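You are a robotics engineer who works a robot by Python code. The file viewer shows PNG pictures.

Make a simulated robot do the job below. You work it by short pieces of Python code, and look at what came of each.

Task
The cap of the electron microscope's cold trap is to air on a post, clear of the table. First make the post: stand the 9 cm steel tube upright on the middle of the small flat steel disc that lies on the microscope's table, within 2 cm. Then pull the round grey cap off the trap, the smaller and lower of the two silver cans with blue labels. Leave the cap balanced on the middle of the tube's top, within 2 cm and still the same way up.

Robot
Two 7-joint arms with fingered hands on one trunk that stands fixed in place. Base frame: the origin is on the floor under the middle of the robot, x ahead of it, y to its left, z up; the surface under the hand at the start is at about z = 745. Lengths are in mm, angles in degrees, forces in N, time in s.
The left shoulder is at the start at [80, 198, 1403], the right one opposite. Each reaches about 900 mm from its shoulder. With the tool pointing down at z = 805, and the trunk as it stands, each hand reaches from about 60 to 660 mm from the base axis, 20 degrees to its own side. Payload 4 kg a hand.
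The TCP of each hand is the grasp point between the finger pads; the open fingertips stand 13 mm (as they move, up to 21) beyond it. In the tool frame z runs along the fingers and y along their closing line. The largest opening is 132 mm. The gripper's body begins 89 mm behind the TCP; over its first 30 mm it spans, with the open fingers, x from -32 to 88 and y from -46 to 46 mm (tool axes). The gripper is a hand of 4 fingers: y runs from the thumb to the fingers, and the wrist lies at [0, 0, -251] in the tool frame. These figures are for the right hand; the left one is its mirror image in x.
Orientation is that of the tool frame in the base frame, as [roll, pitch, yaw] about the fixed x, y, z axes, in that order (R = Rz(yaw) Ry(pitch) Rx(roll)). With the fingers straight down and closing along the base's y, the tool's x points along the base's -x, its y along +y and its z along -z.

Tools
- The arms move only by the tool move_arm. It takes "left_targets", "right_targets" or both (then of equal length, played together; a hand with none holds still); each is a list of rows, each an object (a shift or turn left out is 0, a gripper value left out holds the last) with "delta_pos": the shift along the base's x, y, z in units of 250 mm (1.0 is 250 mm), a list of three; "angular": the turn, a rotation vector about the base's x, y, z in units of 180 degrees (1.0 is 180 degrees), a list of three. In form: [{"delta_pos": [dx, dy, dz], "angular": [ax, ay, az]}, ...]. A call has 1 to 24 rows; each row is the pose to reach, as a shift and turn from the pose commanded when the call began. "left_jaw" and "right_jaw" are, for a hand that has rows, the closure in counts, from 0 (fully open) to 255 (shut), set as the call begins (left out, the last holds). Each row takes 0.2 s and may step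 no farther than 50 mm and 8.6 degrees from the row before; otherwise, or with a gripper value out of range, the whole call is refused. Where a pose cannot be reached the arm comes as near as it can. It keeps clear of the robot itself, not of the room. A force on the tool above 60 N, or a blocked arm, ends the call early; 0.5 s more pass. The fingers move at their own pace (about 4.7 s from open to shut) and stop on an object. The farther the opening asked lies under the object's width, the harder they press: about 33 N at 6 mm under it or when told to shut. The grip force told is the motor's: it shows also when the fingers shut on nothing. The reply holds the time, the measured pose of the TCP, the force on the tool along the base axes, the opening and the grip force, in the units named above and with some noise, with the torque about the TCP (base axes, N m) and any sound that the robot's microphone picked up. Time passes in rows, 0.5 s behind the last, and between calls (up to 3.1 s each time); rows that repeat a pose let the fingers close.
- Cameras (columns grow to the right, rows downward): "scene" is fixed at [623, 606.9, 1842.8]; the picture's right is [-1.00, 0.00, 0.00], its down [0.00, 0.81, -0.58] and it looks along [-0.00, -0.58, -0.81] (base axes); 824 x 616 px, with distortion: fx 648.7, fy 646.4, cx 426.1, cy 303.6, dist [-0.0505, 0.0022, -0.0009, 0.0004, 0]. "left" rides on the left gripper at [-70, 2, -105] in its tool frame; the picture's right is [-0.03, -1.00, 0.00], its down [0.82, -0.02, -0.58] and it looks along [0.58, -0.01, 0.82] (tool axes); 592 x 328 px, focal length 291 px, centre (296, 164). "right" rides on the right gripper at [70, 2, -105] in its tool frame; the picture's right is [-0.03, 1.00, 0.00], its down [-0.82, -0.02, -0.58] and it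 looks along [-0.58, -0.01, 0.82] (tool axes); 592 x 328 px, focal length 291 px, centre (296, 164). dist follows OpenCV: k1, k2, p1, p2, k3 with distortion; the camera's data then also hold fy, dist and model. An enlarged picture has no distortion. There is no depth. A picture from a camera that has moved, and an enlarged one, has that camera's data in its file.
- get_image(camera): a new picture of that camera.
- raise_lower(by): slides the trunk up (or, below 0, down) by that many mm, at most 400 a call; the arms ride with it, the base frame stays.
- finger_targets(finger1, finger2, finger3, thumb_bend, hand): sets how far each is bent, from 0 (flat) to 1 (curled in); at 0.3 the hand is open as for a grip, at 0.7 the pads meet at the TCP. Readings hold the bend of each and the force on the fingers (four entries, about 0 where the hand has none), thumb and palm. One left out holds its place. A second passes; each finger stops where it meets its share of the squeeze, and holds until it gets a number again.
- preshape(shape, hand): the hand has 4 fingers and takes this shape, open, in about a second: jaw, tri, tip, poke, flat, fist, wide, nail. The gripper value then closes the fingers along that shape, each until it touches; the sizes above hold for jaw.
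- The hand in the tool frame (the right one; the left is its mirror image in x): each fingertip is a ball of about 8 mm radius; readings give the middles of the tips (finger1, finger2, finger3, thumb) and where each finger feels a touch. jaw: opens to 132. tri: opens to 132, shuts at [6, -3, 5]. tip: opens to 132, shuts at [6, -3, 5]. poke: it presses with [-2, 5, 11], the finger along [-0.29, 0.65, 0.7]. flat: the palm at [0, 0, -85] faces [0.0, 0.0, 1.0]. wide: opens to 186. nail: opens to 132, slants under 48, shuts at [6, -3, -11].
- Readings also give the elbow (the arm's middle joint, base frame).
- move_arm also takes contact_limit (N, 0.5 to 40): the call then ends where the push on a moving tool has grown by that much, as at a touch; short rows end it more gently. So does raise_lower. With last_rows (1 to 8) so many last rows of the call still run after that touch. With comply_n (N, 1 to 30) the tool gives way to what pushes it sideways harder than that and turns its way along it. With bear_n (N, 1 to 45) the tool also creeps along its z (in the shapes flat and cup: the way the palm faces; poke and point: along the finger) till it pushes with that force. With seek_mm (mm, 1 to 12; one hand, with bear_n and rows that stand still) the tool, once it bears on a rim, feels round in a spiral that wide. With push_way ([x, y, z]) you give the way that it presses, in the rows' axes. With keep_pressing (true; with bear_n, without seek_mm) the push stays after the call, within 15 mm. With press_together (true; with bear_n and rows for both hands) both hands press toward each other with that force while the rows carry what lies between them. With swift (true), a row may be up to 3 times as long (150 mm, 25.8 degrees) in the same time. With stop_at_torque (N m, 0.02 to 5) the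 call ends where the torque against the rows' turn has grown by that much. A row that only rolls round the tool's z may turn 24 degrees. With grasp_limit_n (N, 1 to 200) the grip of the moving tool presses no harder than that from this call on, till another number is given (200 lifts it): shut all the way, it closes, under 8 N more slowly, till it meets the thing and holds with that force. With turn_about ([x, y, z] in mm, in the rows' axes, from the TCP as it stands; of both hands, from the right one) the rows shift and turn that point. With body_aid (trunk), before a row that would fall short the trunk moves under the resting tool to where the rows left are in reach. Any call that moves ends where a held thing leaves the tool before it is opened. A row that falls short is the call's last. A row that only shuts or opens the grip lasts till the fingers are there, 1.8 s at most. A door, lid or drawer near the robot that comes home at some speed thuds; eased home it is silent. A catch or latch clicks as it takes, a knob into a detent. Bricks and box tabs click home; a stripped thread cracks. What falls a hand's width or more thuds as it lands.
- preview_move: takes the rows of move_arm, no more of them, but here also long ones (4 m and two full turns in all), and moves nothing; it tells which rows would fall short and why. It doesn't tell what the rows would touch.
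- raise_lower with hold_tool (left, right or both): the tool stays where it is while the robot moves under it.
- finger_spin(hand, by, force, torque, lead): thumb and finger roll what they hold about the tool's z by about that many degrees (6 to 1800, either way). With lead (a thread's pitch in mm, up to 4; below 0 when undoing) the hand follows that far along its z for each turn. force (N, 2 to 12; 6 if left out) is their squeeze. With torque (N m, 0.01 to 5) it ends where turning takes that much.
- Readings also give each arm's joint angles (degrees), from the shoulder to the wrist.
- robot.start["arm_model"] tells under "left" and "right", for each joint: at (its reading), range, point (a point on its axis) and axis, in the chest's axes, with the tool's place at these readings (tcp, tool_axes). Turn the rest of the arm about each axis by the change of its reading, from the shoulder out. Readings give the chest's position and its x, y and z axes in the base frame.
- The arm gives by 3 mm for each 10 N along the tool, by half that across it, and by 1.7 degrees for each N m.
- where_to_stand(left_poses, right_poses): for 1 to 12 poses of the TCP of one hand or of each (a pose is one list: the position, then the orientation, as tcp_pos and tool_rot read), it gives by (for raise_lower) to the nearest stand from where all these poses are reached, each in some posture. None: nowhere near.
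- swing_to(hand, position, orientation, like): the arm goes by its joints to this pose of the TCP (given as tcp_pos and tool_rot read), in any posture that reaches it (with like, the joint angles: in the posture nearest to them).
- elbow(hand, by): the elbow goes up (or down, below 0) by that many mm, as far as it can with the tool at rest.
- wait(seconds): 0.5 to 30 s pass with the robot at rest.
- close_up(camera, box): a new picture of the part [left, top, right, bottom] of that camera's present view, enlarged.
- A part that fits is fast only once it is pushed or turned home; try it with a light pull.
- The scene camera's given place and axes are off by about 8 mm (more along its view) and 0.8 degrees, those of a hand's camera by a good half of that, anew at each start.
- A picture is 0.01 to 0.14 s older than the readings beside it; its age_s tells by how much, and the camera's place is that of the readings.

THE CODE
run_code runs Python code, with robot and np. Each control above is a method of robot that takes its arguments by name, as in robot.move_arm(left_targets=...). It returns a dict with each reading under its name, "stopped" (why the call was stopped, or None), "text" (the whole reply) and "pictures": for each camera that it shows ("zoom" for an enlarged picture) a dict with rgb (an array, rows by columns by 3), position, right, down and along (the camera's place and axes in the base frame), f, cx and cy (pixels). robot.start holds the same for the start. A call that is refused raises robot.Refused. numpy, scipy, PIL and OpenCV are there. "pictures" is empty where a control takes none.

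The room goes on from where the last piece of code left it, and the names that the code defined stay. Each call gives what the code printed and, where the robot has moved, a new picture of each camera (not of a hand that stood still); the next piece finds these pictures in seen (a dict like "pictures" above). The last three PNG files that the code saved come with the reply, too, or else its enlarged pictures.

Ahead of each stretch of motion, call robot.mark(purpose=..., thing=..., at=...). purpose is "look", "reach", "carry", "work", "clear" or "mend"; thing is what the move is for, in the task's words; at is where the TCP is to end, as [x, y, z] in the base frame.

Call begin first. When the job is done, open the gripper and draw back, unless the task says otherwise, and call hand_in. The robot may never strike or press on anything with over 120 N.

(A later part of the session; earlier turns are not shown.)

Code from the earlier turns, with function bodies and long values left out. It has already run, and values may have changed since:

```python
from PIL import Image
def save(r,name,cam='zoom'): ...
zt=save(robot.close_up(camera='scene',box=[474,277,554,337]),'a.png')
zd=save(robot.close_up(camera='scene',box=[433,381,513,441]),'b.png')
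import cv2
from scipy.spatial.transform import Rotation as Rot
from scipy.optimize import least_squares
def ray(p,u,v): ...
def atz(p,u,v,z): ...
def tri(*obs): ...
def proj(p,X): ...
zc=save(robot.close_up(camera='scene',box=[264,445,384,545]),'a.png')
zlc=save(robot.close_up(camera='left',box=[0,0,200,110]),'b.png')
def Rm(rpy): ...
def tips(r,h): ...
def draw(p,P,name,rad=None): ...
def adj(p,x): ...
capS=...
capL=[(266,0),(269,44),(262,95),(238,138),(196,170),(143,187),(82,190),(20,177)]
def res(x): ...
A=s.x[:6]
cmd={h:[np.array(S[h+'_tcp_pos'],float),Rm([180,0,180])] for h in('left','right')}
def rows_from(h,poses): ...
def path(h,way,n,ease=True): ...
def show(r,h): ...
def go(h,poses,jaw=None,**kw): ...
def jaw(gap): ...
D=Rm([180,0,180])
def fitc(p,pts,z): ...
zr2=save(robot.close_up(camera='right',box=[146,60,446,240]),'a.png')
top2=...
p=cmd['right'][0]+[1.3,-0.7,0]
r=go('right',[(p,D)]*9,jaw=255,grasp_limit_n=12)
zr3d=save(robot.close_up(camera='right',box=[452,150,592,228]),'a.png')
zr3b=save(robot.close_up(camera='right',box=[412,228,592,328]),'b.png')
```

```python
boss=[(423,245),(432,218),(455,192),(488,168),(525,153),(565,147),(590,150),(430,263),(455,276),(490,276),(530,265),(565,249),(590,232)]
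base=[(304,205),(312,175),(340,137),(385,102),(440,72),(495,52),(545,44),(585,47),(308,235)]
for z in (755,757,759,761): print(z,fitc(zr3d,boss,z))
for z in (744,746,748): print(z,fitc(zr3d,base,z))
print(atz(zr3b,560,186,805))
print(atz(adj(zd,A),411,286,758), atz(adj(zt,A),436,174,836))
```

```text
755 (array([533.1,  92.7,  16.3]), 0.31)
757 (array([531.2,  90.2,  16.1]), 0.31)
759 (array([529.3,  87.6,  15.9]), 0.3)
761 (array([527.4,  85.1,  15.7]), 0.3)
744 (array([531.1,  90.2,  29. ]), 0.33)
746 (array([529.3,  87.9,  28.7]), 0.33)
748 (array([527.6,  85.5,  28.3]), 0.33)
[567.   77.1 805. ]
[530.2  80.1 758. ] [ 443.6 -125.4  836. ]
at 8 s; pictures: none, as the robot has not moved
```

```python
robot.mark(purpose='carry',thing='9 cm steel tube',at=[526,83,831])
cmd['right'][0]=np.array([442.3,-123.9,818.3])
r=go('right',path('right',[([443,-122,850],D),([480,-10,866],D),([522,80,850],D)],13))
zr4=save(robot.close_up(camera='right',box=[206,20,386,130]),'a.png')
zs4=save(robot.close_up(camera='scene',box=[423,355,543,445]),'b.png')
```

```text
stopped: None t 11.2
  tcp_pos [521.5, 80.7, 851.5]
  tool_rot [180.0, 0.0, 179.9]
  force [-0.1, -0.3, -2.2]
  wrist_torque [-0.02, 0.0, 0.0]
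  finger_gap 0.0
  grip_force 12.0
  bend [0.71, 0.71, 0.72, 0.7]
  finger forces [0.0, 0.0, 0.0, 0.1, 0.1, 0.0]
  fingertips [[18.4, 5.8, 4.3], [-17.8, 7.7, 4.5], [-17.6, -3.2, 3.0], [18.8, -5.0, 4.0]]
  joint angles [-32.2, 23.8, 22.9, 39.7, 147.1, 104.3, 89.5]
  elbow [261.8, -85.9, 1160.0]
  + right joints allow a turn about the tool's z of [80.0, -270.0]
at 11 s; pictures: scene, right, a.png, b.png
```

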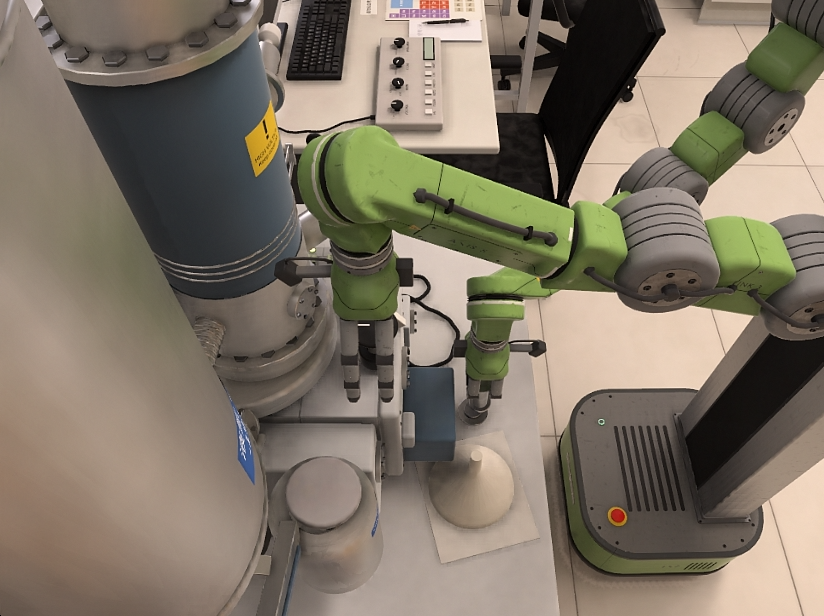

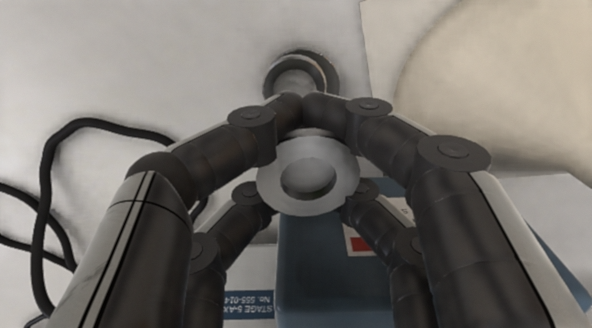

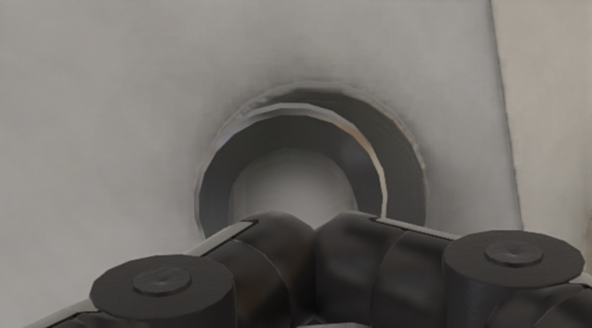

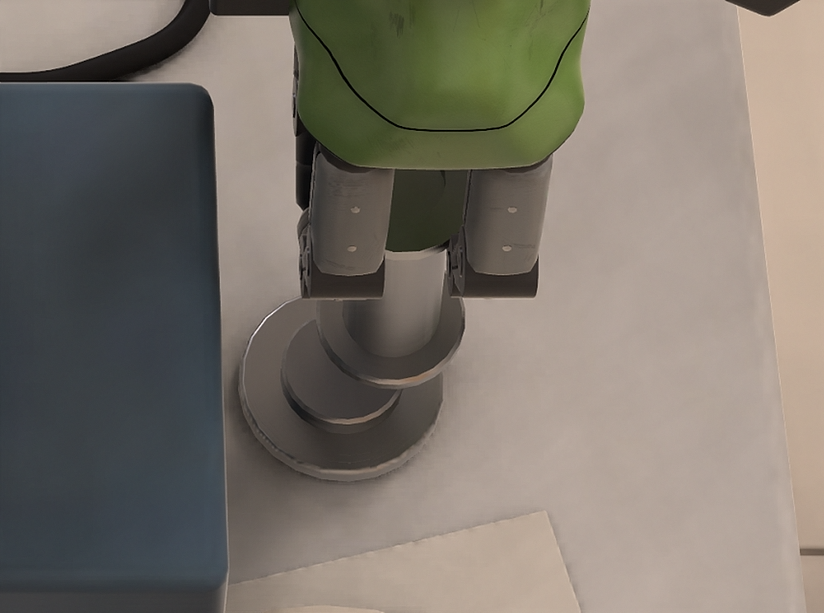

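```python
zr4b=save(robot.close_up(camera='right',box=[226,120,446,260]),'a.png')
foot=[(196,200),(205,165),(225,132),(262,109),(298,104),(335,116),(366,143),(383,180),(386,210),(200,235)]
dsk=[(232,112),(262,92),(305,82),(350,88),(390,111),(416,145),(428,185),(427,220)]
for z in (778,780,782): print(z,fitc(zr4,foot,z))
print('disc',fitc(zr4,dsk,748))
footS=[(316,310),(322,342),(345,368),(385,380),(425,373),(452,350),(465,315)]
for z in (781,783,785):print(z,fitc(adj(zs4,A),footS,z))
bossS=[(282,365),(288,395),(312,417),(345,423),(378,414),(398,392),(292,338),(315,321)]
print('boss',fitc(adj(zs4,A),bossS,758))
print(r['text'])
```

```text
778 (array([519. ,  78.5,  20.2]), 0.66)
780 (array([518.3,  78.5,  20. ]), 0.65)
782 (array([517.5,  78.6,  19.8]), 0.64)
disc (array([530.9,  82.8,  29.3]), 0.15)
781 (array([519.4,  75.3,  20. ]), 0.51)
783 (array([519.6,  76.3,  20. ]), 0.51)
785 (array([519.8,  77.3,  19.9]), 0.51)
boss (array([530.9,  81.1,  16.2]), 0.47)
clock: 11.2
left_tcp_pos: [681.1, 199.1, 1196.3]
left_tool_rot: [-179.9, -0.1, -180.0]
left_force: [0.6, 1.6, 0.3]
left_wrist_torque: [-0.01, 0.01, -0.02]
left_finger_gap: 131.9
left_grip_force: 0.0
left_shape: jaw
left_bend: [0.3, 0.3, 0.3, 0.3]
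left_finger forces: [0.1, 0.0, 0.0, 0.1, 0.1, 0.0]
left_fingertips: [[-17.6, 74.1, 5.0], [17.9, 73.3, 4.7], [17.9, -74.3, 5.7], [-17.6, -73.7, 4.2]]
left_joint angles: [0.0, 56.3, 36.2, 22.9, 114.1, 154.8, -155.9]
left_elbow: [385.9, 197.7, 1352.4]
right_tcp_pos: [521.5, 80.7, 851.5]
right_tool_rot: [180.0, 0.0, 179.9]
right_force: [-0.1, -0.3, -2.2]
right_wrist_torque: [-0.02, 0.0, 0.0]
right_finger_gap: 0.0
right_grip_force: 12.0
right_shape: jaw
right_bend: [0.71, 0.71, 0.72, 0.7]
right_finger forces: [0.0, 0.0, 0.0, 0.1, 0.1, 0.0]
right_fingertips: [[18.4, 5.8, 4.3], [-17.8, 7.7, 4.5], [-17.6, -3.2, 3.0], [18.8, -5.0, 4.0]]
right_joint angles: [-32.2, 23.8, 22.9, 39.7, 147.1, 104.3, 89.5]
right_elbow: [261.8, -85.9, 1160.0]
right joints allow a turn about the tool's z of: [80.0, -270.0]
trunk travel left (down, up): [-812.0, 28.0]
chest position: [3.7, 1.2, 1402.2]
chest axes: [[1.0, 0.0, -0.0036], [0.0, 1.0, -0.0009], [0.0036, 0.0009, 1.0]]
at 11 s; pictures: a.png
```

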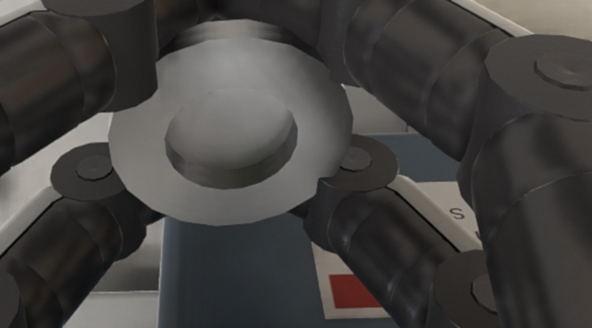

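```python
top4=[(109,130),(113,163),(135,196),(172,217),(215,224),(262,219),(305,201),(352,120),(345,92),(310,54),(275,41),(230,37),(185,47),(122,95)]
for z in (866,868,870): print(z,fitc(zr4b,top4,z))
r4=seen['right']
print('box bottom edge',atz(zr4b,400,134,805),atz(zr4b,425,134,805))
print('box top edge',atz(r4,330,317,887))
zr4c=save(robot.close_up(camera='right',box=[226,170,506,328]),'a.png')
```

```text
866 (array([522.8,  84.1,  20.1]), 0.73)
868 (array([521.2,  84. ,  19.6]), 0.72)
870 (array([519.6,  84. ,  19.2]), 0.7)
box bottom edge [570.2 133.6 805. ] [570.3 140.5 805. ]
box top edge [586.5  93.5 887. ]
at 11 s; pictures: a.png
```

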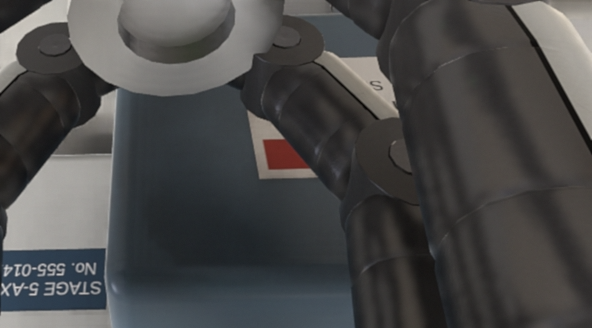

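```python
cmd['right'][0]=np.array([521.6,80.7,851.4])
dR=Rot.from_rotvec(np.radians([3.3,-2.2,0])).as_matrix();D2=dR@D
off=np.array([-2.8,-2.4,-75])
footT=cmd['right'][0]+off+[8.8,4.6,-17.5]
pT=footT-dR@off;print(pT)
robot.mark(purpose='carry',thing='9 cm steel tube',at=pT.tolist())
poses=path('right',[(pT+[0,0,7],D2)],4,ease=False)+[(pT+[0,0,d],D2) for d in(4,1.5,0,-1.5,-1.5,-1.5)]
r=go('right',poses,contact_limit=5)
zr5=save(robot.close_up(camera='right',box=[206,20,386,130]),'a.png')
zs5=save(robot.close_up(camera='scene',box=[433,375,513,435]),'b.png')
zr5b=save(robot.close_up(camera='right',box=[226,120,446,260]),'c.png')
```

```text
[527.5  81.  834. ]
stopped: None t 13.4
  tcp_pos [526.6, 80.0, 833.3]
  tool_rot [176.5, 2.3, 179.9]
  force [0.3, -0.7, 1.3]
  wrist_torque [-0.02, 0.01, 0.01]
  finger_gap 0.0
  grip_force 12.0
  bend [0.71, 0.71, 0.72, 0.7]
  finger forces [0.1, 0.1, 0.0, 0.0, 0.1, 0.1]
  fingertips [[18.4, 5.8, 4.3], [-17.8, 7.7, 4.5], [-17.6, -3.2, 3.0], [18.8, -5.0, 4.0]]
  joint angles [-31.1, 22.5, 20.7, 41.7, 152.2, 97.2, 91.3]
  elbow [253.6, -90.4, 1148.9]
  + left_mean force [0.04, -0.17, -0.07]
  + right_mean force [0.14, -0.31, 1.38]
  + right joints allow a turn about the tool's z of [80.0, -270.0]
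at 13 s; pictures: scene, right, a.png, b.png, c.png
```

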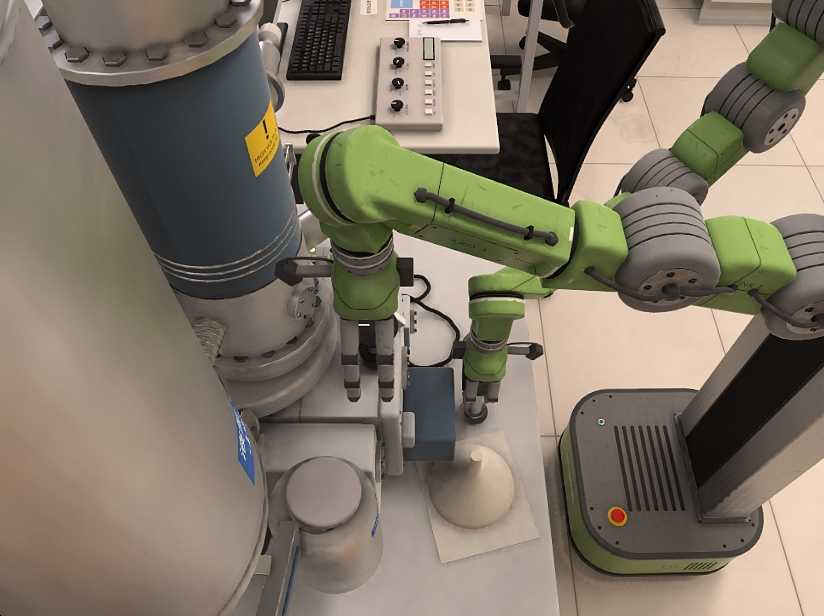

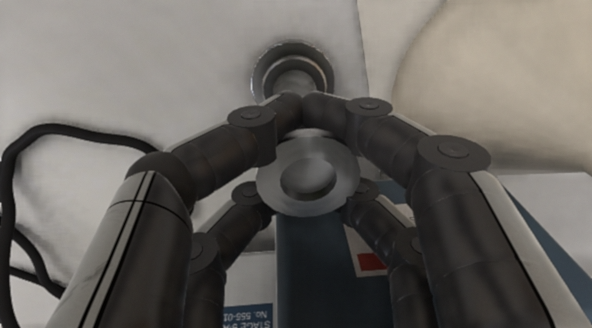

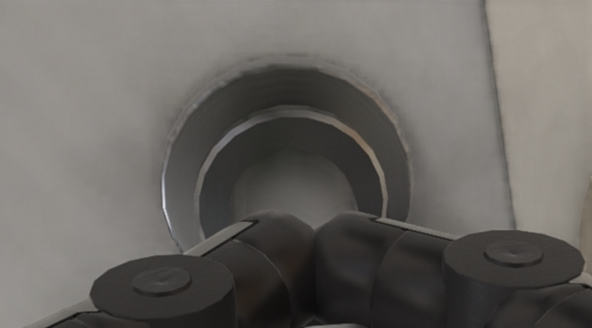

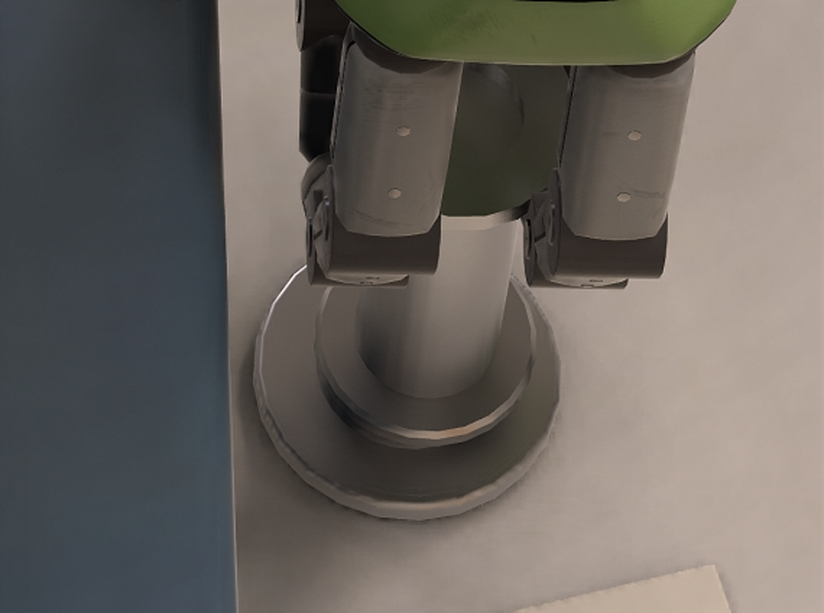

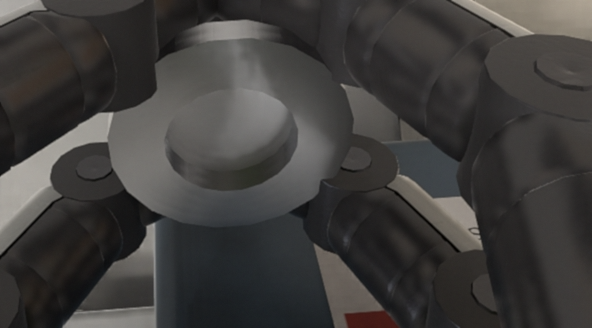

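```python
print('foot',fitc(adj(zs5,A),[(316,335),(322,372),(345,405),(380,428),(420,436),(462,431),(500,411),(528,378),(536,335),(525,295)],764))
print('top',fitc(zr5b,[(u,v+1) for u,v in top4],849),'foot',fitc(zr5,[(u,v+1) for u,v in foot],762))
robot.mark(purpose='clear',thing='9 cm steel tube',at=[430,-190,1020])
r=go('right',[(cmd['right'][0],D2)]*9,jaw=jaw(64))
zs6=save(robot.close_up(camera='scene',box=[433,375,513,435]),'b.png')
```

```text
foot (array([528.2,  80.4,  20. ]), 0.45)
top (array([529.2,  85. ,  20.4]), 0.15) foot (array([528.1,  84.6,  20.1]), 0.6)
stopped: None t 16.6
  tcp_pos [527.7, 79.9, 832.7]
  tool_rot [176.6, 2.3, 179.9]
  force [0.4, 0.3, 0.0]
  wrist_torque [0.0, 0.0, -0.01]
  finger_gap 63.4
  grip_force 0.1
  bend [0.51, 0.51, 0.51, 0.51]
  finger forces [0.0, 0.0, 0.0, 0.0, 0.0, 0.0]
  fingertips [[18.3, 38.5, 5.2], [-18.3, 39.4, 4.4], [-17.8, -39.8, 4.8], [19.0, -40.0, 5.2]]
  joint angles [-31.0, 22.8, 20.3, 41.5, 152.4, 96.8, 91.5]
  elbow [257.1, -90.9, 1148.0]
  + left_mean force [-0.14, 0.05, 0.03]
  + right_mean force [-0.01, 0.15, 0.36]
  + right joints allow a turn about the tool's z of [80.0, -270.0]
at 17 s; pictures: scene, right, b.png
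```

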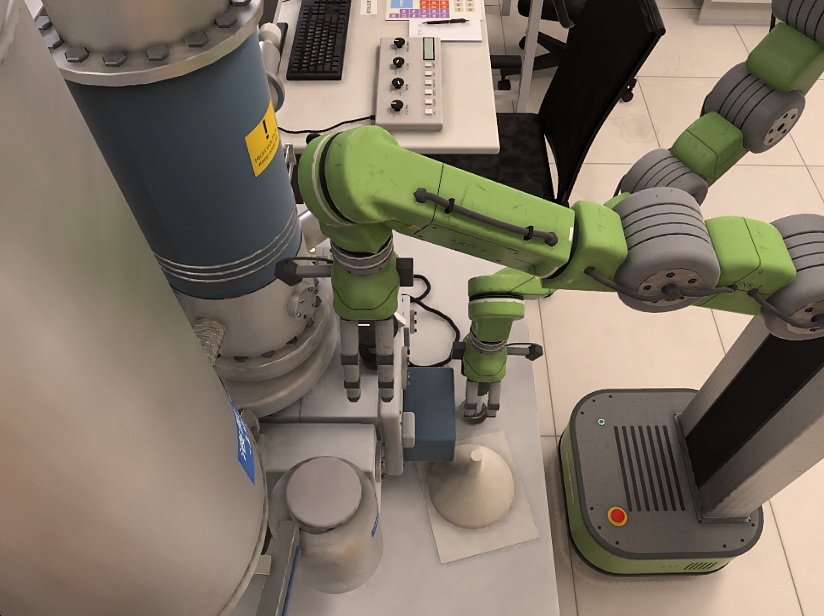

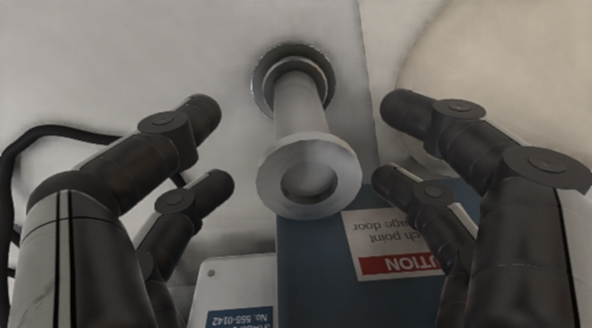

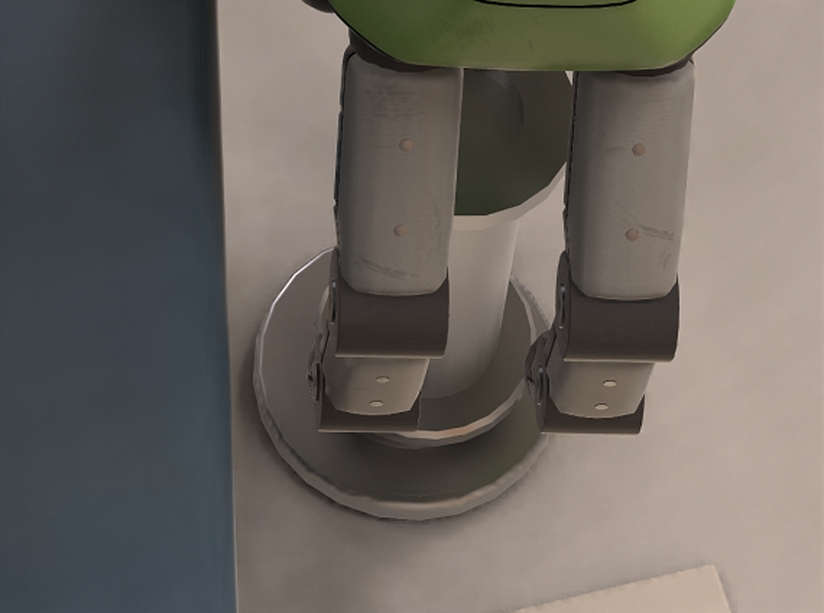

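```python
zr6=robot.close_up(camera='right',box=[226,120,446,260])['pictures']['zoom']
def Rz(a): return Rot.from_euler('z',a,degrees=True).as_matrix()
def Ry(a): return Rot.from_euler('y',a,degrees=True).as_matrix()
def Rx(a): return Rot.from_euler('x',a,degrees=True).as_matrix()
DL=Rm([180,0,0])
RP=Rz(85)@Ry(-42)@D
pr=path('right',[([523,81,885],D2),([495,-20,910],Rz(25)@Ry(-12)@D),([505,-160,845],RP)],24)
w=np.ones(24);w[[0,-1]]=.35;w[[1,-2]]=.7;t=np.cumsum(w)/w.sum()
p0=cmd['left'][0];p1=np.array([620,300,1205.])
pl=[]
for x in t:
    e=1-(1-x)**3
    pl.append((p0+(p1-p0)*[e,x,e],Ry(-15*x)@Rz(-180+178*x)@DL))
def chk(h,ps):
    q=[tuple(cmd[h])]+ps
    print(h,max(np.linalg.norm(q[i+1][0]-q[i][0]) for i in range(len(ps))),max(np.degrees(Rot.from_matrix(q[i+1][1]@q[i][1].T).magnitude()) for i in range(len(ps))))
chk('left',pl);chk('right',pr)
print(np.array([p for p,_ in pr])[:8])
print(robot.preview_move(left_targets=rows_from('left',pl),right_targets=rows_from('right',pr))['text'])
```

```text
left 8.658437755360955 8.08279940831601
right 25.771457768262966 4.867700690811764
[[527.1  81.  841.2]
 [526.   81.  858.7]
 [524.1  81.  879.6]
 [520.4  78.1 890.4]
 [514.5  64.1 897.5]
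 [507.6  42.5 903.1]
 [501.1  17.8 907.1]
 [496.5  -5.2 909.4]]
right hand would fall short: row 16, 17, 18, 19, 20, 21, 22, 23, 24 (row 16: joint 5 at its end (1 is at the shoulder); short by 12.0 mm and 5.0 degrees; another posture of the arm reaches the last pose; with body_aid the robot looks for a place from which the rows are in reach)
left fingertips at the last pose, as now bent (base frame): [[599.0, 227.0, 1196.0], [634.0, 225.0, 1205.0], [639.0, 373.0, 1206.0], [604.0, 375.0, 1197.0]]
right fingertips at the last pose, as now bent (base frame): [[465.0, -168.0, 828.0], [467.0, -141.0, 852.0], [546.0, -148.0, 852.0], [544.0, -175.0, 828.0]]
at 17 s; pictures: scene, 043_zoom.png
```

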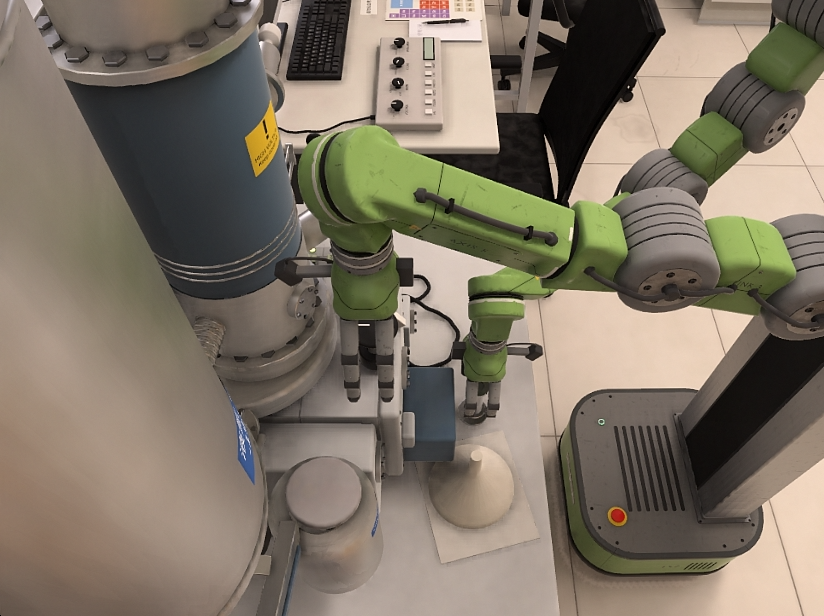

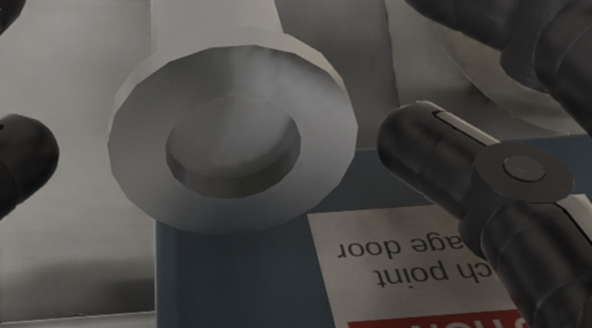

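```python
for yaw,til,P in [(70,35,[470,-150,850]),(60,40,[470,-150,850]),(55,45,[470,-150,860]),(75,30,[480,-150,850]),(65,35,[460,-150,880]),(50,40,[440,-120,860]),(75,25,[480,-150,880])]:
    RP=Rz(yaw)@Ry(-til)@D
    pr=path('right',[([523,81,888],D2),([492,-20,910],Rz(yaw*.3)@Ry(-til*.35)@D),(P,RP)],24)
    tx=robot.preview_move(right_targets=rows_from('right',pr))['text'].split('\n')[0]
    cam={'position':P+RP@[70,2,-105],'right':RP@[-.03,1,0],'down':RP@[-.82,-.02,-.58],'along':RP@[-.58,-.01,.82],'f':291,'cx':296,'cy':164}
    print(yaw,til,P,cam['position'],proj(cam,[[528,83,849],[528,83,900]]).ravel(),tx[:170])
```

```text
70 35 [470, -150, 850] [ 427.9 -259.8  895.9] [321.7 226.8 323.8 271.9] right hand would fall short: row 18, 19, 20, 21, 22, 23, 24 (row 18: joint 5 at its end (1 is at the shoulder); short by 12.0 mm and 4.0 degrees; another posture of the a
60 40 [470, -150, 850] [ 407.7 -253.9  885.4] [355.5 208.1 358.6 252.6] right hand would fall short: row 16, 17, 18, 19, 20, 21, 22, 23, 24 (row 16: joint 5 at its end (1 is at the shoulder); short by 7.0 mm and 2.0 degrees; another posture o
55 45 [470, -150, 860] [ 397.4 -250.2  884.7] [371.5 182.3 374.4 225.8] right hand would fall short: row 16, 17, 18, 19, 20, 21, 22, 23, 24 (row 16: joint 5 at its end (1 is at the shoulder); short by 10.0 mm and 3.0 degrees; another posture 
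75 30 [480, -150, 850] [ 448.8 -258.7  905.9] [313.1 244.6 314.9 291.9] right hand would fall short: row 20, 21, 22, 23, 24 (row 20: joint 5 at its end (1 is at the shoulder); short by 13.0 mm and 5.0 degrees; another posture of the arm reach
65 35 [460, -150, 880] [ 408.5 -255.7  925.9] [329.8 202.3 332.3 244.7] right hand would fall short: row 18, 19, 20, 21, 22, 23, 24 (row 18: joint 5 at its end (1 is at the shoulder); short by 7.0 mm and 3.0 degrees; another posture of the ar
50 40 [440, -120, 860] [ 360.6 -211.5  895.4] [354.9 197.7 358.2 243.8] right hand would fall short: row 17, 18, 19, 20, 21, 22, 23, 24 (row 17: joint 5 at its end (1 is at the shoulder); short by 7.0 mm and 2.0 degrees; another posture of th
75 25 [480, -150, 880] [ 450.2 -253.6  945.6] [312.8 236.9 314.7 282.6] every row is in reach
at 17 s; pictures: scene
```

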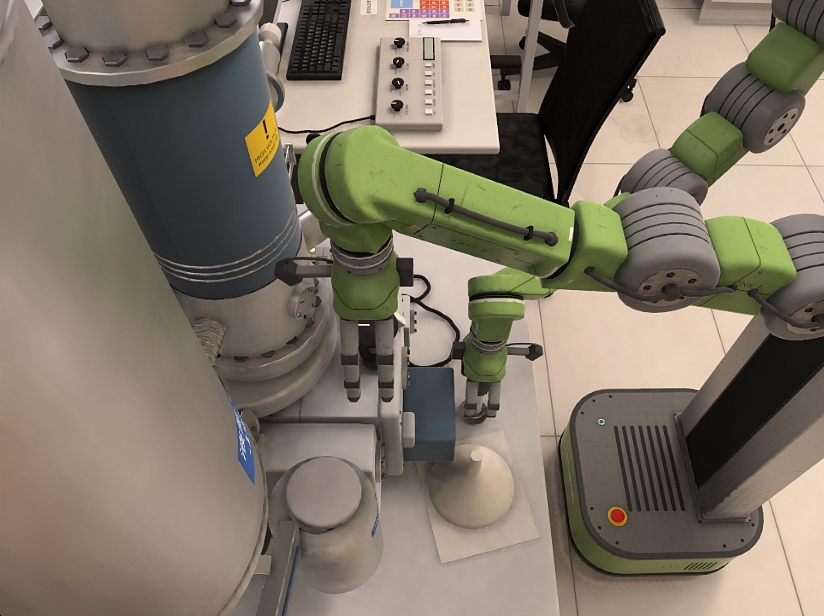

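```python
for yaw,til,P in [(80,24,[495,-150,860]),(75,25,[480,-150,880])]:
    RP=Rz(yaw)@Ry(-til)@D
    pr=path('right',[([523,81,888],D2),([497,-20,905],Rz(yaw*.3)@Ry(-til*.3)@D),(P,RP)],24)
    tx=robot.preview_move(left_targets=rows_from('left',pl),right_targets=rows_from('right',pr))['text'].split('\n')[0]
    print(yaw,til,P,tx)
    if tx.startswith('every'): break
assert tx.startswith('every')
robot.mark(purpose='reach',thing='round grey cap of the cold trap',at=[620,300,1205])
r=robot.move_arm(left_targets=rows_from('left',pl),right_targets=rows_from('right',pr),right_jaw=0,left_jaw=jaw(112))
show(r,'left');show(r,'right')
if not r['stopped']: cmd['left']=list(pl[-1]);cmd['right']=list(pr[-1])
```

```text
80 24 [495, -150, 860] every row is in reach
stopped: None t 22.6
  tcp_pos [619.4, 299.8, 1205.3]
  tool_rot [-179.5, -14.9, -2.0]
  force [-1.0, 0.7, 0.7]
  wrist_torque [0.01, -0.01, 0.0]
  finger_gap 111.1
  grip_force 0.1
  bend [0.36, 0.36, 0.36, 0.37]
  finger forces [0.1, 0.0, 0.0, 0.0, 0.0, 0.1]
  fingertips [[-18.0, 64.1, 5.7], [18.0, 64.0, 4.1], [17.8, -64.2, 5.5], [-17.2, -64.0, 5.6]]
  joint angles [12.2, 19.1, 74.5, 35.0, 121.0, 150.8, 15.1]
  elbow [293.9, 245.6, 1287.1]
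  + left joints allow a turn about the tool's z of [200.0, -160.0]
  + right joints allow a turn about the tool's z of [200.0, -130.0]
stopped: None t 22.6
  tcp_pos [494.4, -153.2, 859.8]
  tool_rot [-180.0, 24.1, -100.3]
  force [-0.2, 1.0, -0.3]
  wrist_torque [0.01, 0.03, -0.01]
  finger_gap 131.9
  grip_force 0.0
  bend [0.3, 0.3, 0.3, 0.3]
  finger forces [0.1, 0.0, 0.0, 0.0, 0.1, 0.0]
  fingertips [[17.6, 73.3, 4.7], [-17.5, 74.2, 5.6], [-17.7, -74.3, 4.8], [19.5, -74.3, 5.1]]
  joint angles [8.2, -0.5, 20.6, 76.9, 164.9, 117.5, -34.8]
  elbow [170.0, -209.8, 1085.0]
  + left joints allow a turn about the tool's z of [200.0, -160.0]
  + right joints allow a turn about the tool's z of [200.0, -130.0]
at 23 s; pictures: scene, right, left
```

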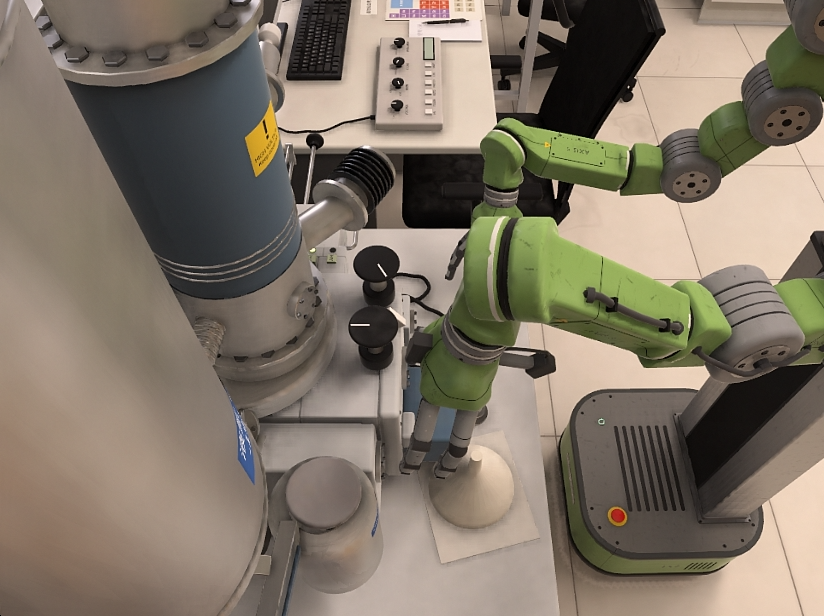

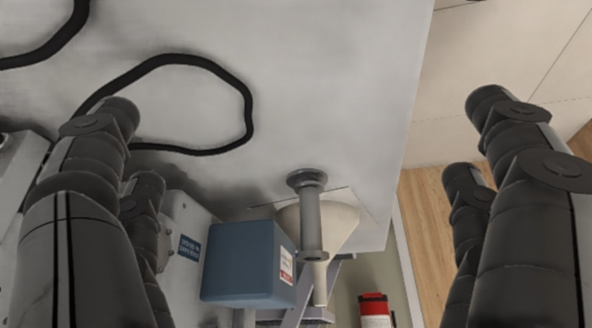

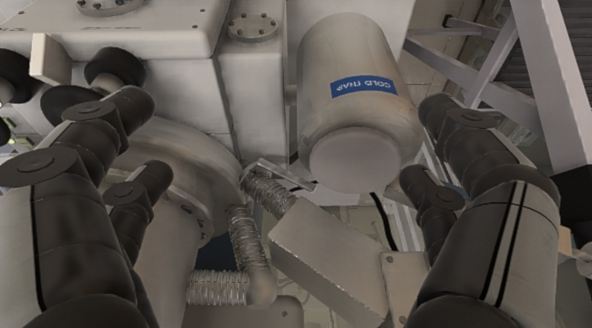

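```python
l1=seen['left'];s1=seen['scene'];rl1=r
zl3=save(robot.close_up(camera='left',box=[270,105,440,205]),'a.png')
zl4=save(robot.close_up(camera='left',box=[220,150,540,328]),'b.png')
zs7=save(robot.close_up(camera='scene',box=[150,380,420,616]),'c.png')
print(proj(l1,[737,359,1113]),proj(zl3,[737,359,1113]),l1['position'])
```

```text
[[359.7 165.2]] [[311.3 197.5]] [ 523.6  300.3 1288.7]
at 23 s; pictures: a.png, b.png, c.png
```

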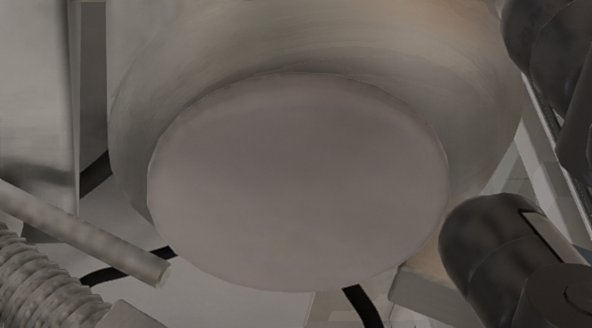

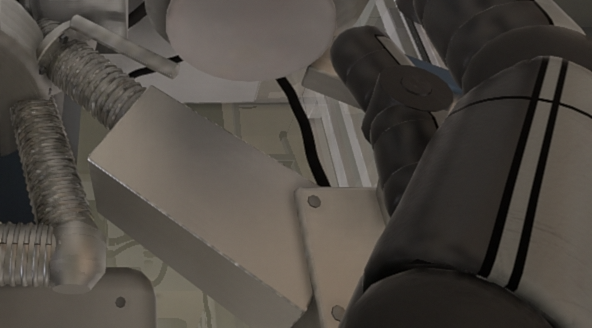

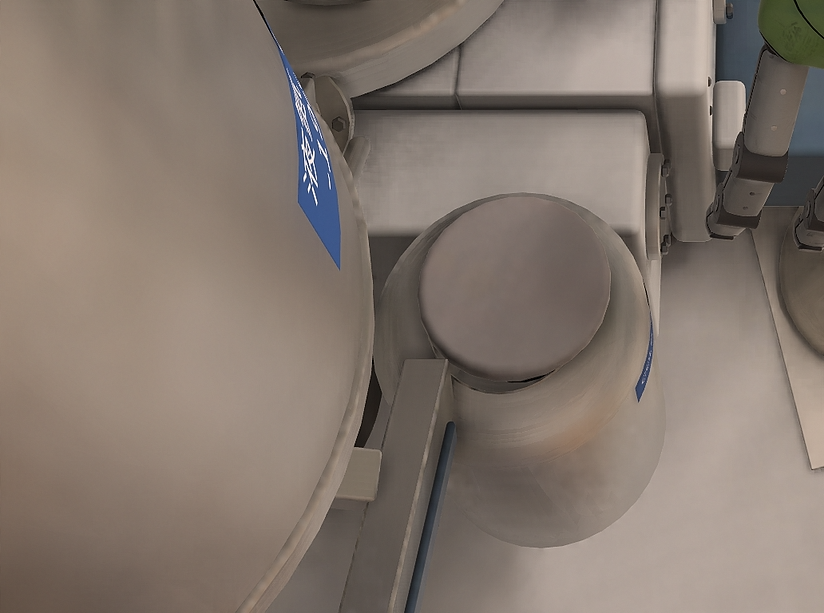

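```python
rim=[(330,123),(350,170),(365,222),(373,290),(373,350),(365,410),(352,452),(335,498),(305,560),(270,610)]
for z in(1150,1200,1250,1300,1350,1400,1450,1500):
    P=np.array([atz(adj(zs7,A),u,v,z)[:2] for u,v in rim])
    s=least_squares(lambda c:np.linalg.norm(P-c[:2],axis=1)-c[2],np.r_[P.mean(0)+[100,0],110]);print(z,s.x,np.abs(s.fun).max().round(1))
cap3=[(147,190),(153,150),(175,118),(215,92),(258,78),(305,75),(355,83),(405,105),(435,135),(449,170),(445,205),(155,228),(185,258),(230,281),(290,292),(345,287),(395,266)]
for z in (1100,1105,1110,1115,1120): print(z,fitc(zl3,cap3,z),fitc(adj(zc,A),capS,z),fitc(zlc,capL,z))
zl5=save(robot.close_up(camera='left',box=[360,160,470,225]),'a.png')
zl6=save(robot.close_up(camera='left',box=[305,112,405,152]),'b.png')
zs8=save(robot.close_up(camera='scene',box=[280,490,360,550]),'c.png')
```

```text
1150 [973.7 404.  186.3] 1.0
1200 [948.4 418.3 172.9] 0.9
1250 [923.1 432.7 159.4] 0.8
1300 [897.8 447.1 146. ] 0.8
1350 [872.6 461.4 132.5] 0.7
1400 [847.3 475.8 119.1] 0.6
1450 [822.  490.2 105.6] 0.5
1500 [796.7 504.5  92.1] 0.5
1100 (array([752.6, 358.4,  49.7]), 5.61) (array([738.5, 354. ,  44.3]), 0.51) (array([740.8, 376.4,  54.4]), 0.53)
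1105 (array([746.6, 356.9,  48.4]), 5.46) (array([737.8, 355.6,  44. ]), 0.5) (array([741.1, 372. ,  53.1]), 0.52)
1110 (array([740.5, 355.3,  47.1]), 5.31) (array([737. , 357.3,  43.7]), 0.5) (array([741.3, 367.6,  51.7]), 0.5)
1115 (array([734.4, 353.8,  45.8]), 5.16) (array([736.2, 359. ,  43.4]), 0.49) (array([741.6, 363.2,  50.4]), 0.49)
1120 (array([728.4, 352.3,  44.5]), 5.01) (array([735.4, 360.7,  43.1]), 0.49) (array([741.8, 358.9,  49. ]), 0.48)
at 23 s; pictures: a.png, b.png, c.png
```

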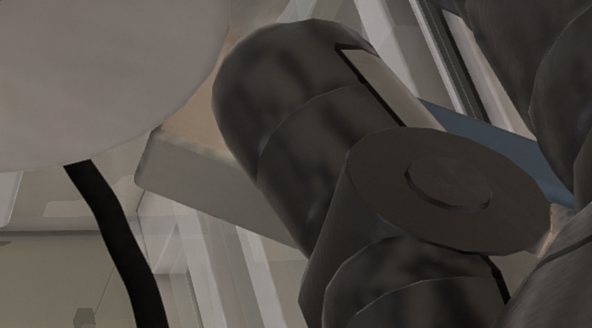

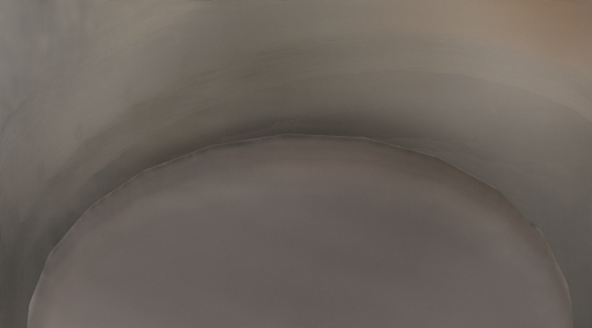

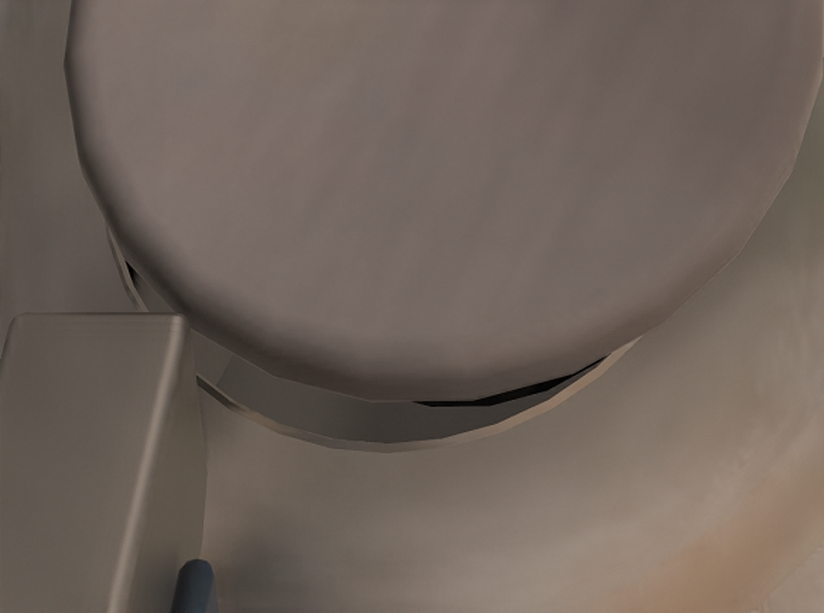

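```python
print('bar',tri((adj(zs8,A),184,316),(zl5,152,130)),tri((adj(zs8,A),10,315),(zl5,135,187)))
print('rod',tri((adj(zs7,A),362,141),(zl4,78,20)))
far=[(147,190),(445,205),(155,228),(185,258),(230,281),(290,292),(345,287),(395,266)]
near6=[(27,320),(47,258),(92,208),(147,170),(215,145),(289,134),(362,138),(434,157),(497,189),(542,233),(568,288)]
nearS=[(64,65),(80,160),(120,245),(190,320),(270,373),(365,400),(470,401),(575,373),(668,322),(743,252),(795,165)]
farS=capS[1:10]
mouth=[(108,232),(125,290),(200,385),(245,420),(315,445),(385,452),(470,442),(540,415),(600,375),(640,337)]
def res2(x):
    cx,cy,rt,zt_,rb,zb=x[:6];b=np.r_[x[6:12]]
    r=list(b[:3]/2.5)+list(b[3:]/.35)+[(rb-rt-1)/1]+list(x[12:14]/2)
    a=A+np.r_[x[12],x[13]+1,0,0,0,0]
    for p,pts,z,rad in((adj(zl3,b),far,zt_,rt),(adj(zl6,b),near6,zb,rb),(adj(zs8,a),nearS,zb,rb),(adj(zc,a),farS,zt_,rt)):
        for u,v in pts: r.append((np.linalg.norm(atz(p,u,v,z)[:2]-[cx,cy])-rad)/.5)
    return np.array(r)
s=least_squares(res2,np.r_[737,358,43,1113,44,1103,np.zeros(8)]);print(s.x,s.cost)
for z in (1080,1090,1095,1100): print(z,fitc(adj(zs8,A),mouth,z))
```

```text
bar (array([ 762.7,  390.5, 1117.8]), [1.4, 1.4]) (array([ 781.6,  391. , 1118.9]), [1.2, 1.2])
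rod (array([ 839.7,  248.2, 1019.8]), [0.9, 0.9])
[ 735.6  352.9   42.1 1110.5   43.  1101.8    2.8    4.6   -1.    -2.2
    1.     0.3   -1.8   -2.9] 113.3049235345451
1080 (array([744. , 359.2,  37.1]), 0.2)
1090 (array([742.4, 362.4,  36.6]), 0.19)
1095 (array([741.6, 364. ,  36.4]), 0.19)
1100 (array([740.8, 365.6,  36.1]), 0.19)
at 23 s; pictures: none, as the robot has not moved
```

```python
print(s.fun[9:]*.5)
def circ(c,rad,n=60,R=np.eye(3)):
    t=np.linspace(0,2*np.pi,n);return np.array(c)+(np.c_[np.cos(t),np.sin(t),0*t]*rad)@R.T
def over(p,curves,name,k=2,gain=1.6,pts=()):
    im=cv2.resize(np.clip(p['rgb']*gain,0,255).astype(np.uint8),None,fx=k,fy=k,interpolation=cv2.INTER_CUBIC)
    for C,col in zip(curves,[(255,0,0),(0,255,0),(0,200,255),(255,255,0)]*3):
        for u,v in proj(p,C): cv2.circle(im,(int(u*k),int(v*k)),1,col,-1)
    for u,v in pts: cv2.drawMarker(im,(int(u*k),int(v*k)),(0,0,255),cv2.MARKER_CROSS,8,1)
    Image.fromarray(im).save(name)
x=s.x
over(adj(zl3,x[6:12]),[circ([x[0],x[1],x[3]],x[2]),circ([x[0],x[1],x[5]],x[4])],'a.png',pts=far)
Image.fromarray(cv2.resize(np.clip((zl6['rgb'].astype(float)-50)*3,0,255).astype(np.uint8),None,fx=2,fy=2)).save('b.png')
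```

```text
[ 1.  -0.5 -0.5 -2.3 -1.7  0.6  2.2  1.5 -0.2  0.3  0.6  1.1  1.1  0.6
 -0.2 -1.  -1.3 -1.2 -0.1  2.   1.1  0.3 -0.7 -0.7 -0.9 -0.9 -0.7 -0.1
  0.4  0.5  0.9  0.2 -0.5 -1.1 -1.4 -0.9 -0.2  0.8  2. ]
at 23 s; pictures: a.png, b.png
```

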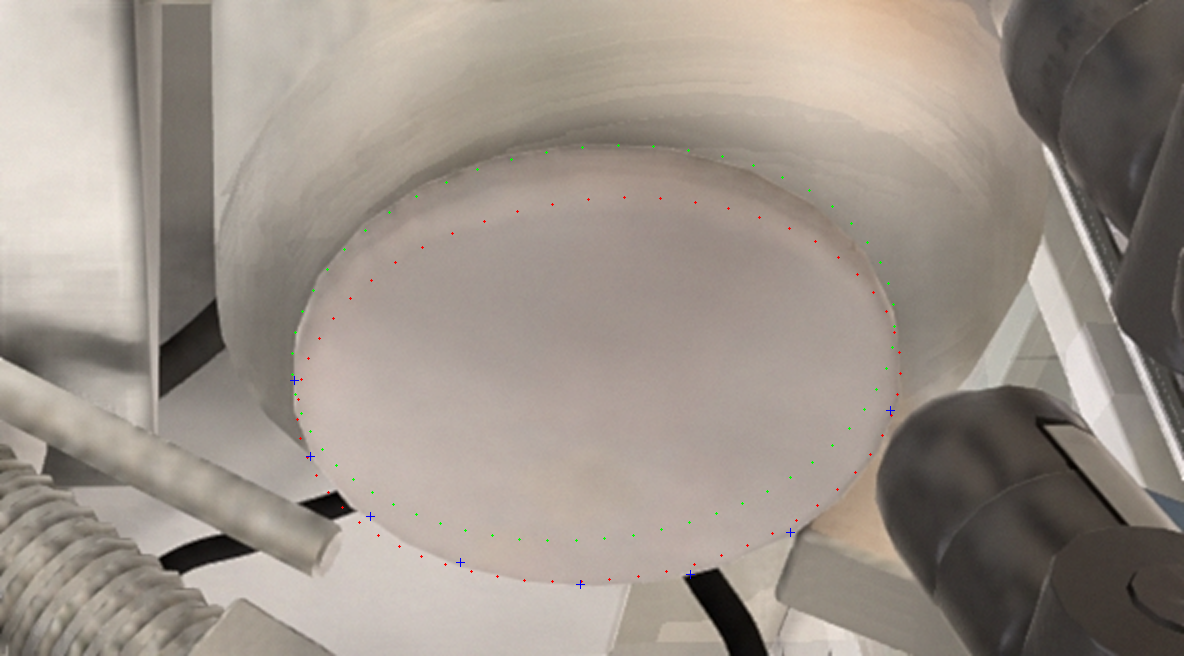

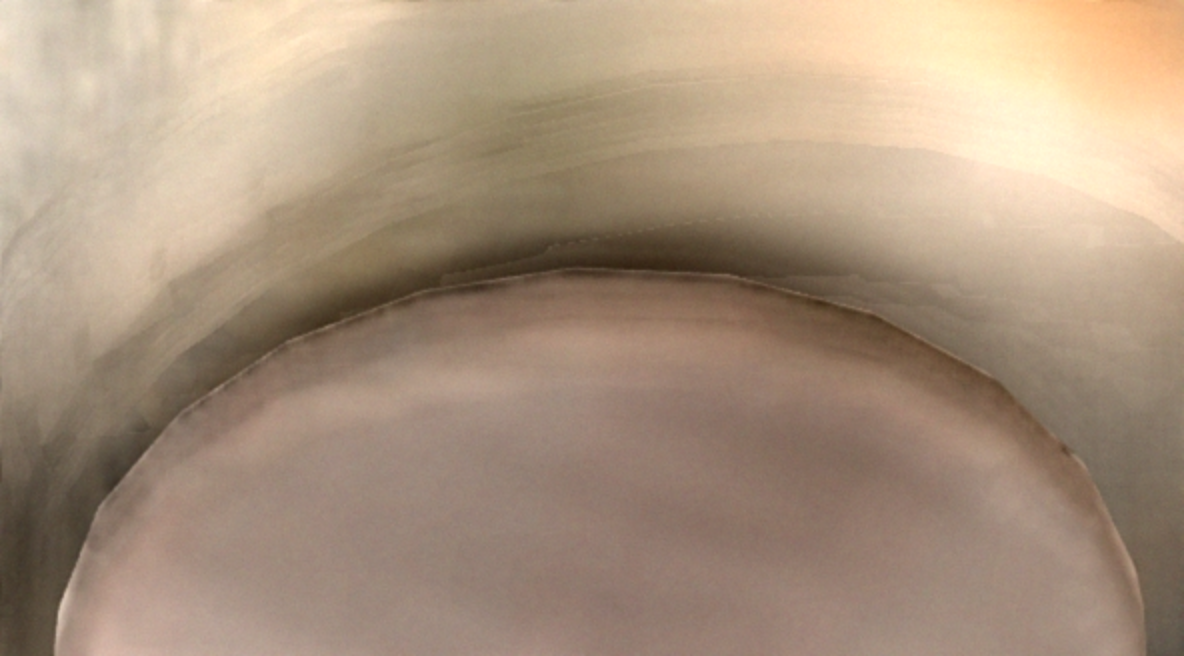

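```python
from scipy.spatial import ConvexHull
def sil_dist(p,pts,curves):
    U=proj(p,np.vstack(curves));H=ConvexHull(U)
    d=(np.c_[np.array(pts,float),np.ones(len(pts))]@H.equations.T).max(1)
    return d*((np.vstack(curves).mean(0)-p['position'])@p['along'])/p['f']
def adjT(p,b):
    # error given in the camera's own axes
    M=np.c_[p['right'],p['down'],p['along']]
    return adj(p,np.r_[M@b[:3],M@b[3:]])
def capcurves(x):
    R=Rot.from_rotvec(np.radians([x[5],x[6],0])).as_matrix();c=x[:3]
    return [circ(c,x[3]-3,120,R),circ(c-R[:,2]*3,x[3],120,R),circ(c-R[:,2]*x[4],x[3],120,R)]
def res3(x):
    b=x[7:13];a=A+np.r_[x[13],x[14]+1.5,0,0,0,0];C=capcurves(x)
    r=list(b[:3]/2.5)+list(b[3:]/.35)+list(x[13:15]/2)
    for p,pts in((adjT(zl3,b),far),(adjT(zl6,b),near6),(adj(zs8,a),nearS),(adj(zc,a),farS),(adjT(zlc,b),capL)):
        r+=list(sil_dist(p,pts,C)/.5)
    return np.array(r)
s=least_squares(res3,np.r_[737,358,1113,43,10,5,0,np.zeros(8)]);print(s.x,s.cost);print(s.fun[8:]*.5)
xc=s.x
over(adjT(zl3,xc[7:13]),capcurves(xc),'a.png');over(adj(zc,A+np.r_[xc[13],xc[14]+1.5,0,0,0,0]),capcurves(xc),'b.png',k=1);over(adjT(zlc,xc[7:13]),capcurves(xc),'c.png')
```

```text
[ 735.5  358.8 1118.2   43.     8.7    6.5   -3.1    3.2   -0.6   -3.
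   -0.1    0.4    0.3   -0.3    0.8] 6.477825745392115
[-0.3 -0.7  0.2 -0.3 -0.3 -0.1  0.3  0.2  0.1 -0.1 -0.4  0.   0.1  0.2
  0.1 -0.1 -0.1 -0.1  0.1  0.3  0.3 -0.1 -0.4  0.   0.1  0.1  0.   0.1
  0.2 -0.   0.  -0.1  0.1  0.1  0.   0.2 -0.  -0.1  0.2  0.2 -0.2 -0.1
  0.  -0.  -0.2  0.2  0.2]
at 23 s; pictures: a.png, b.png, c.png
```

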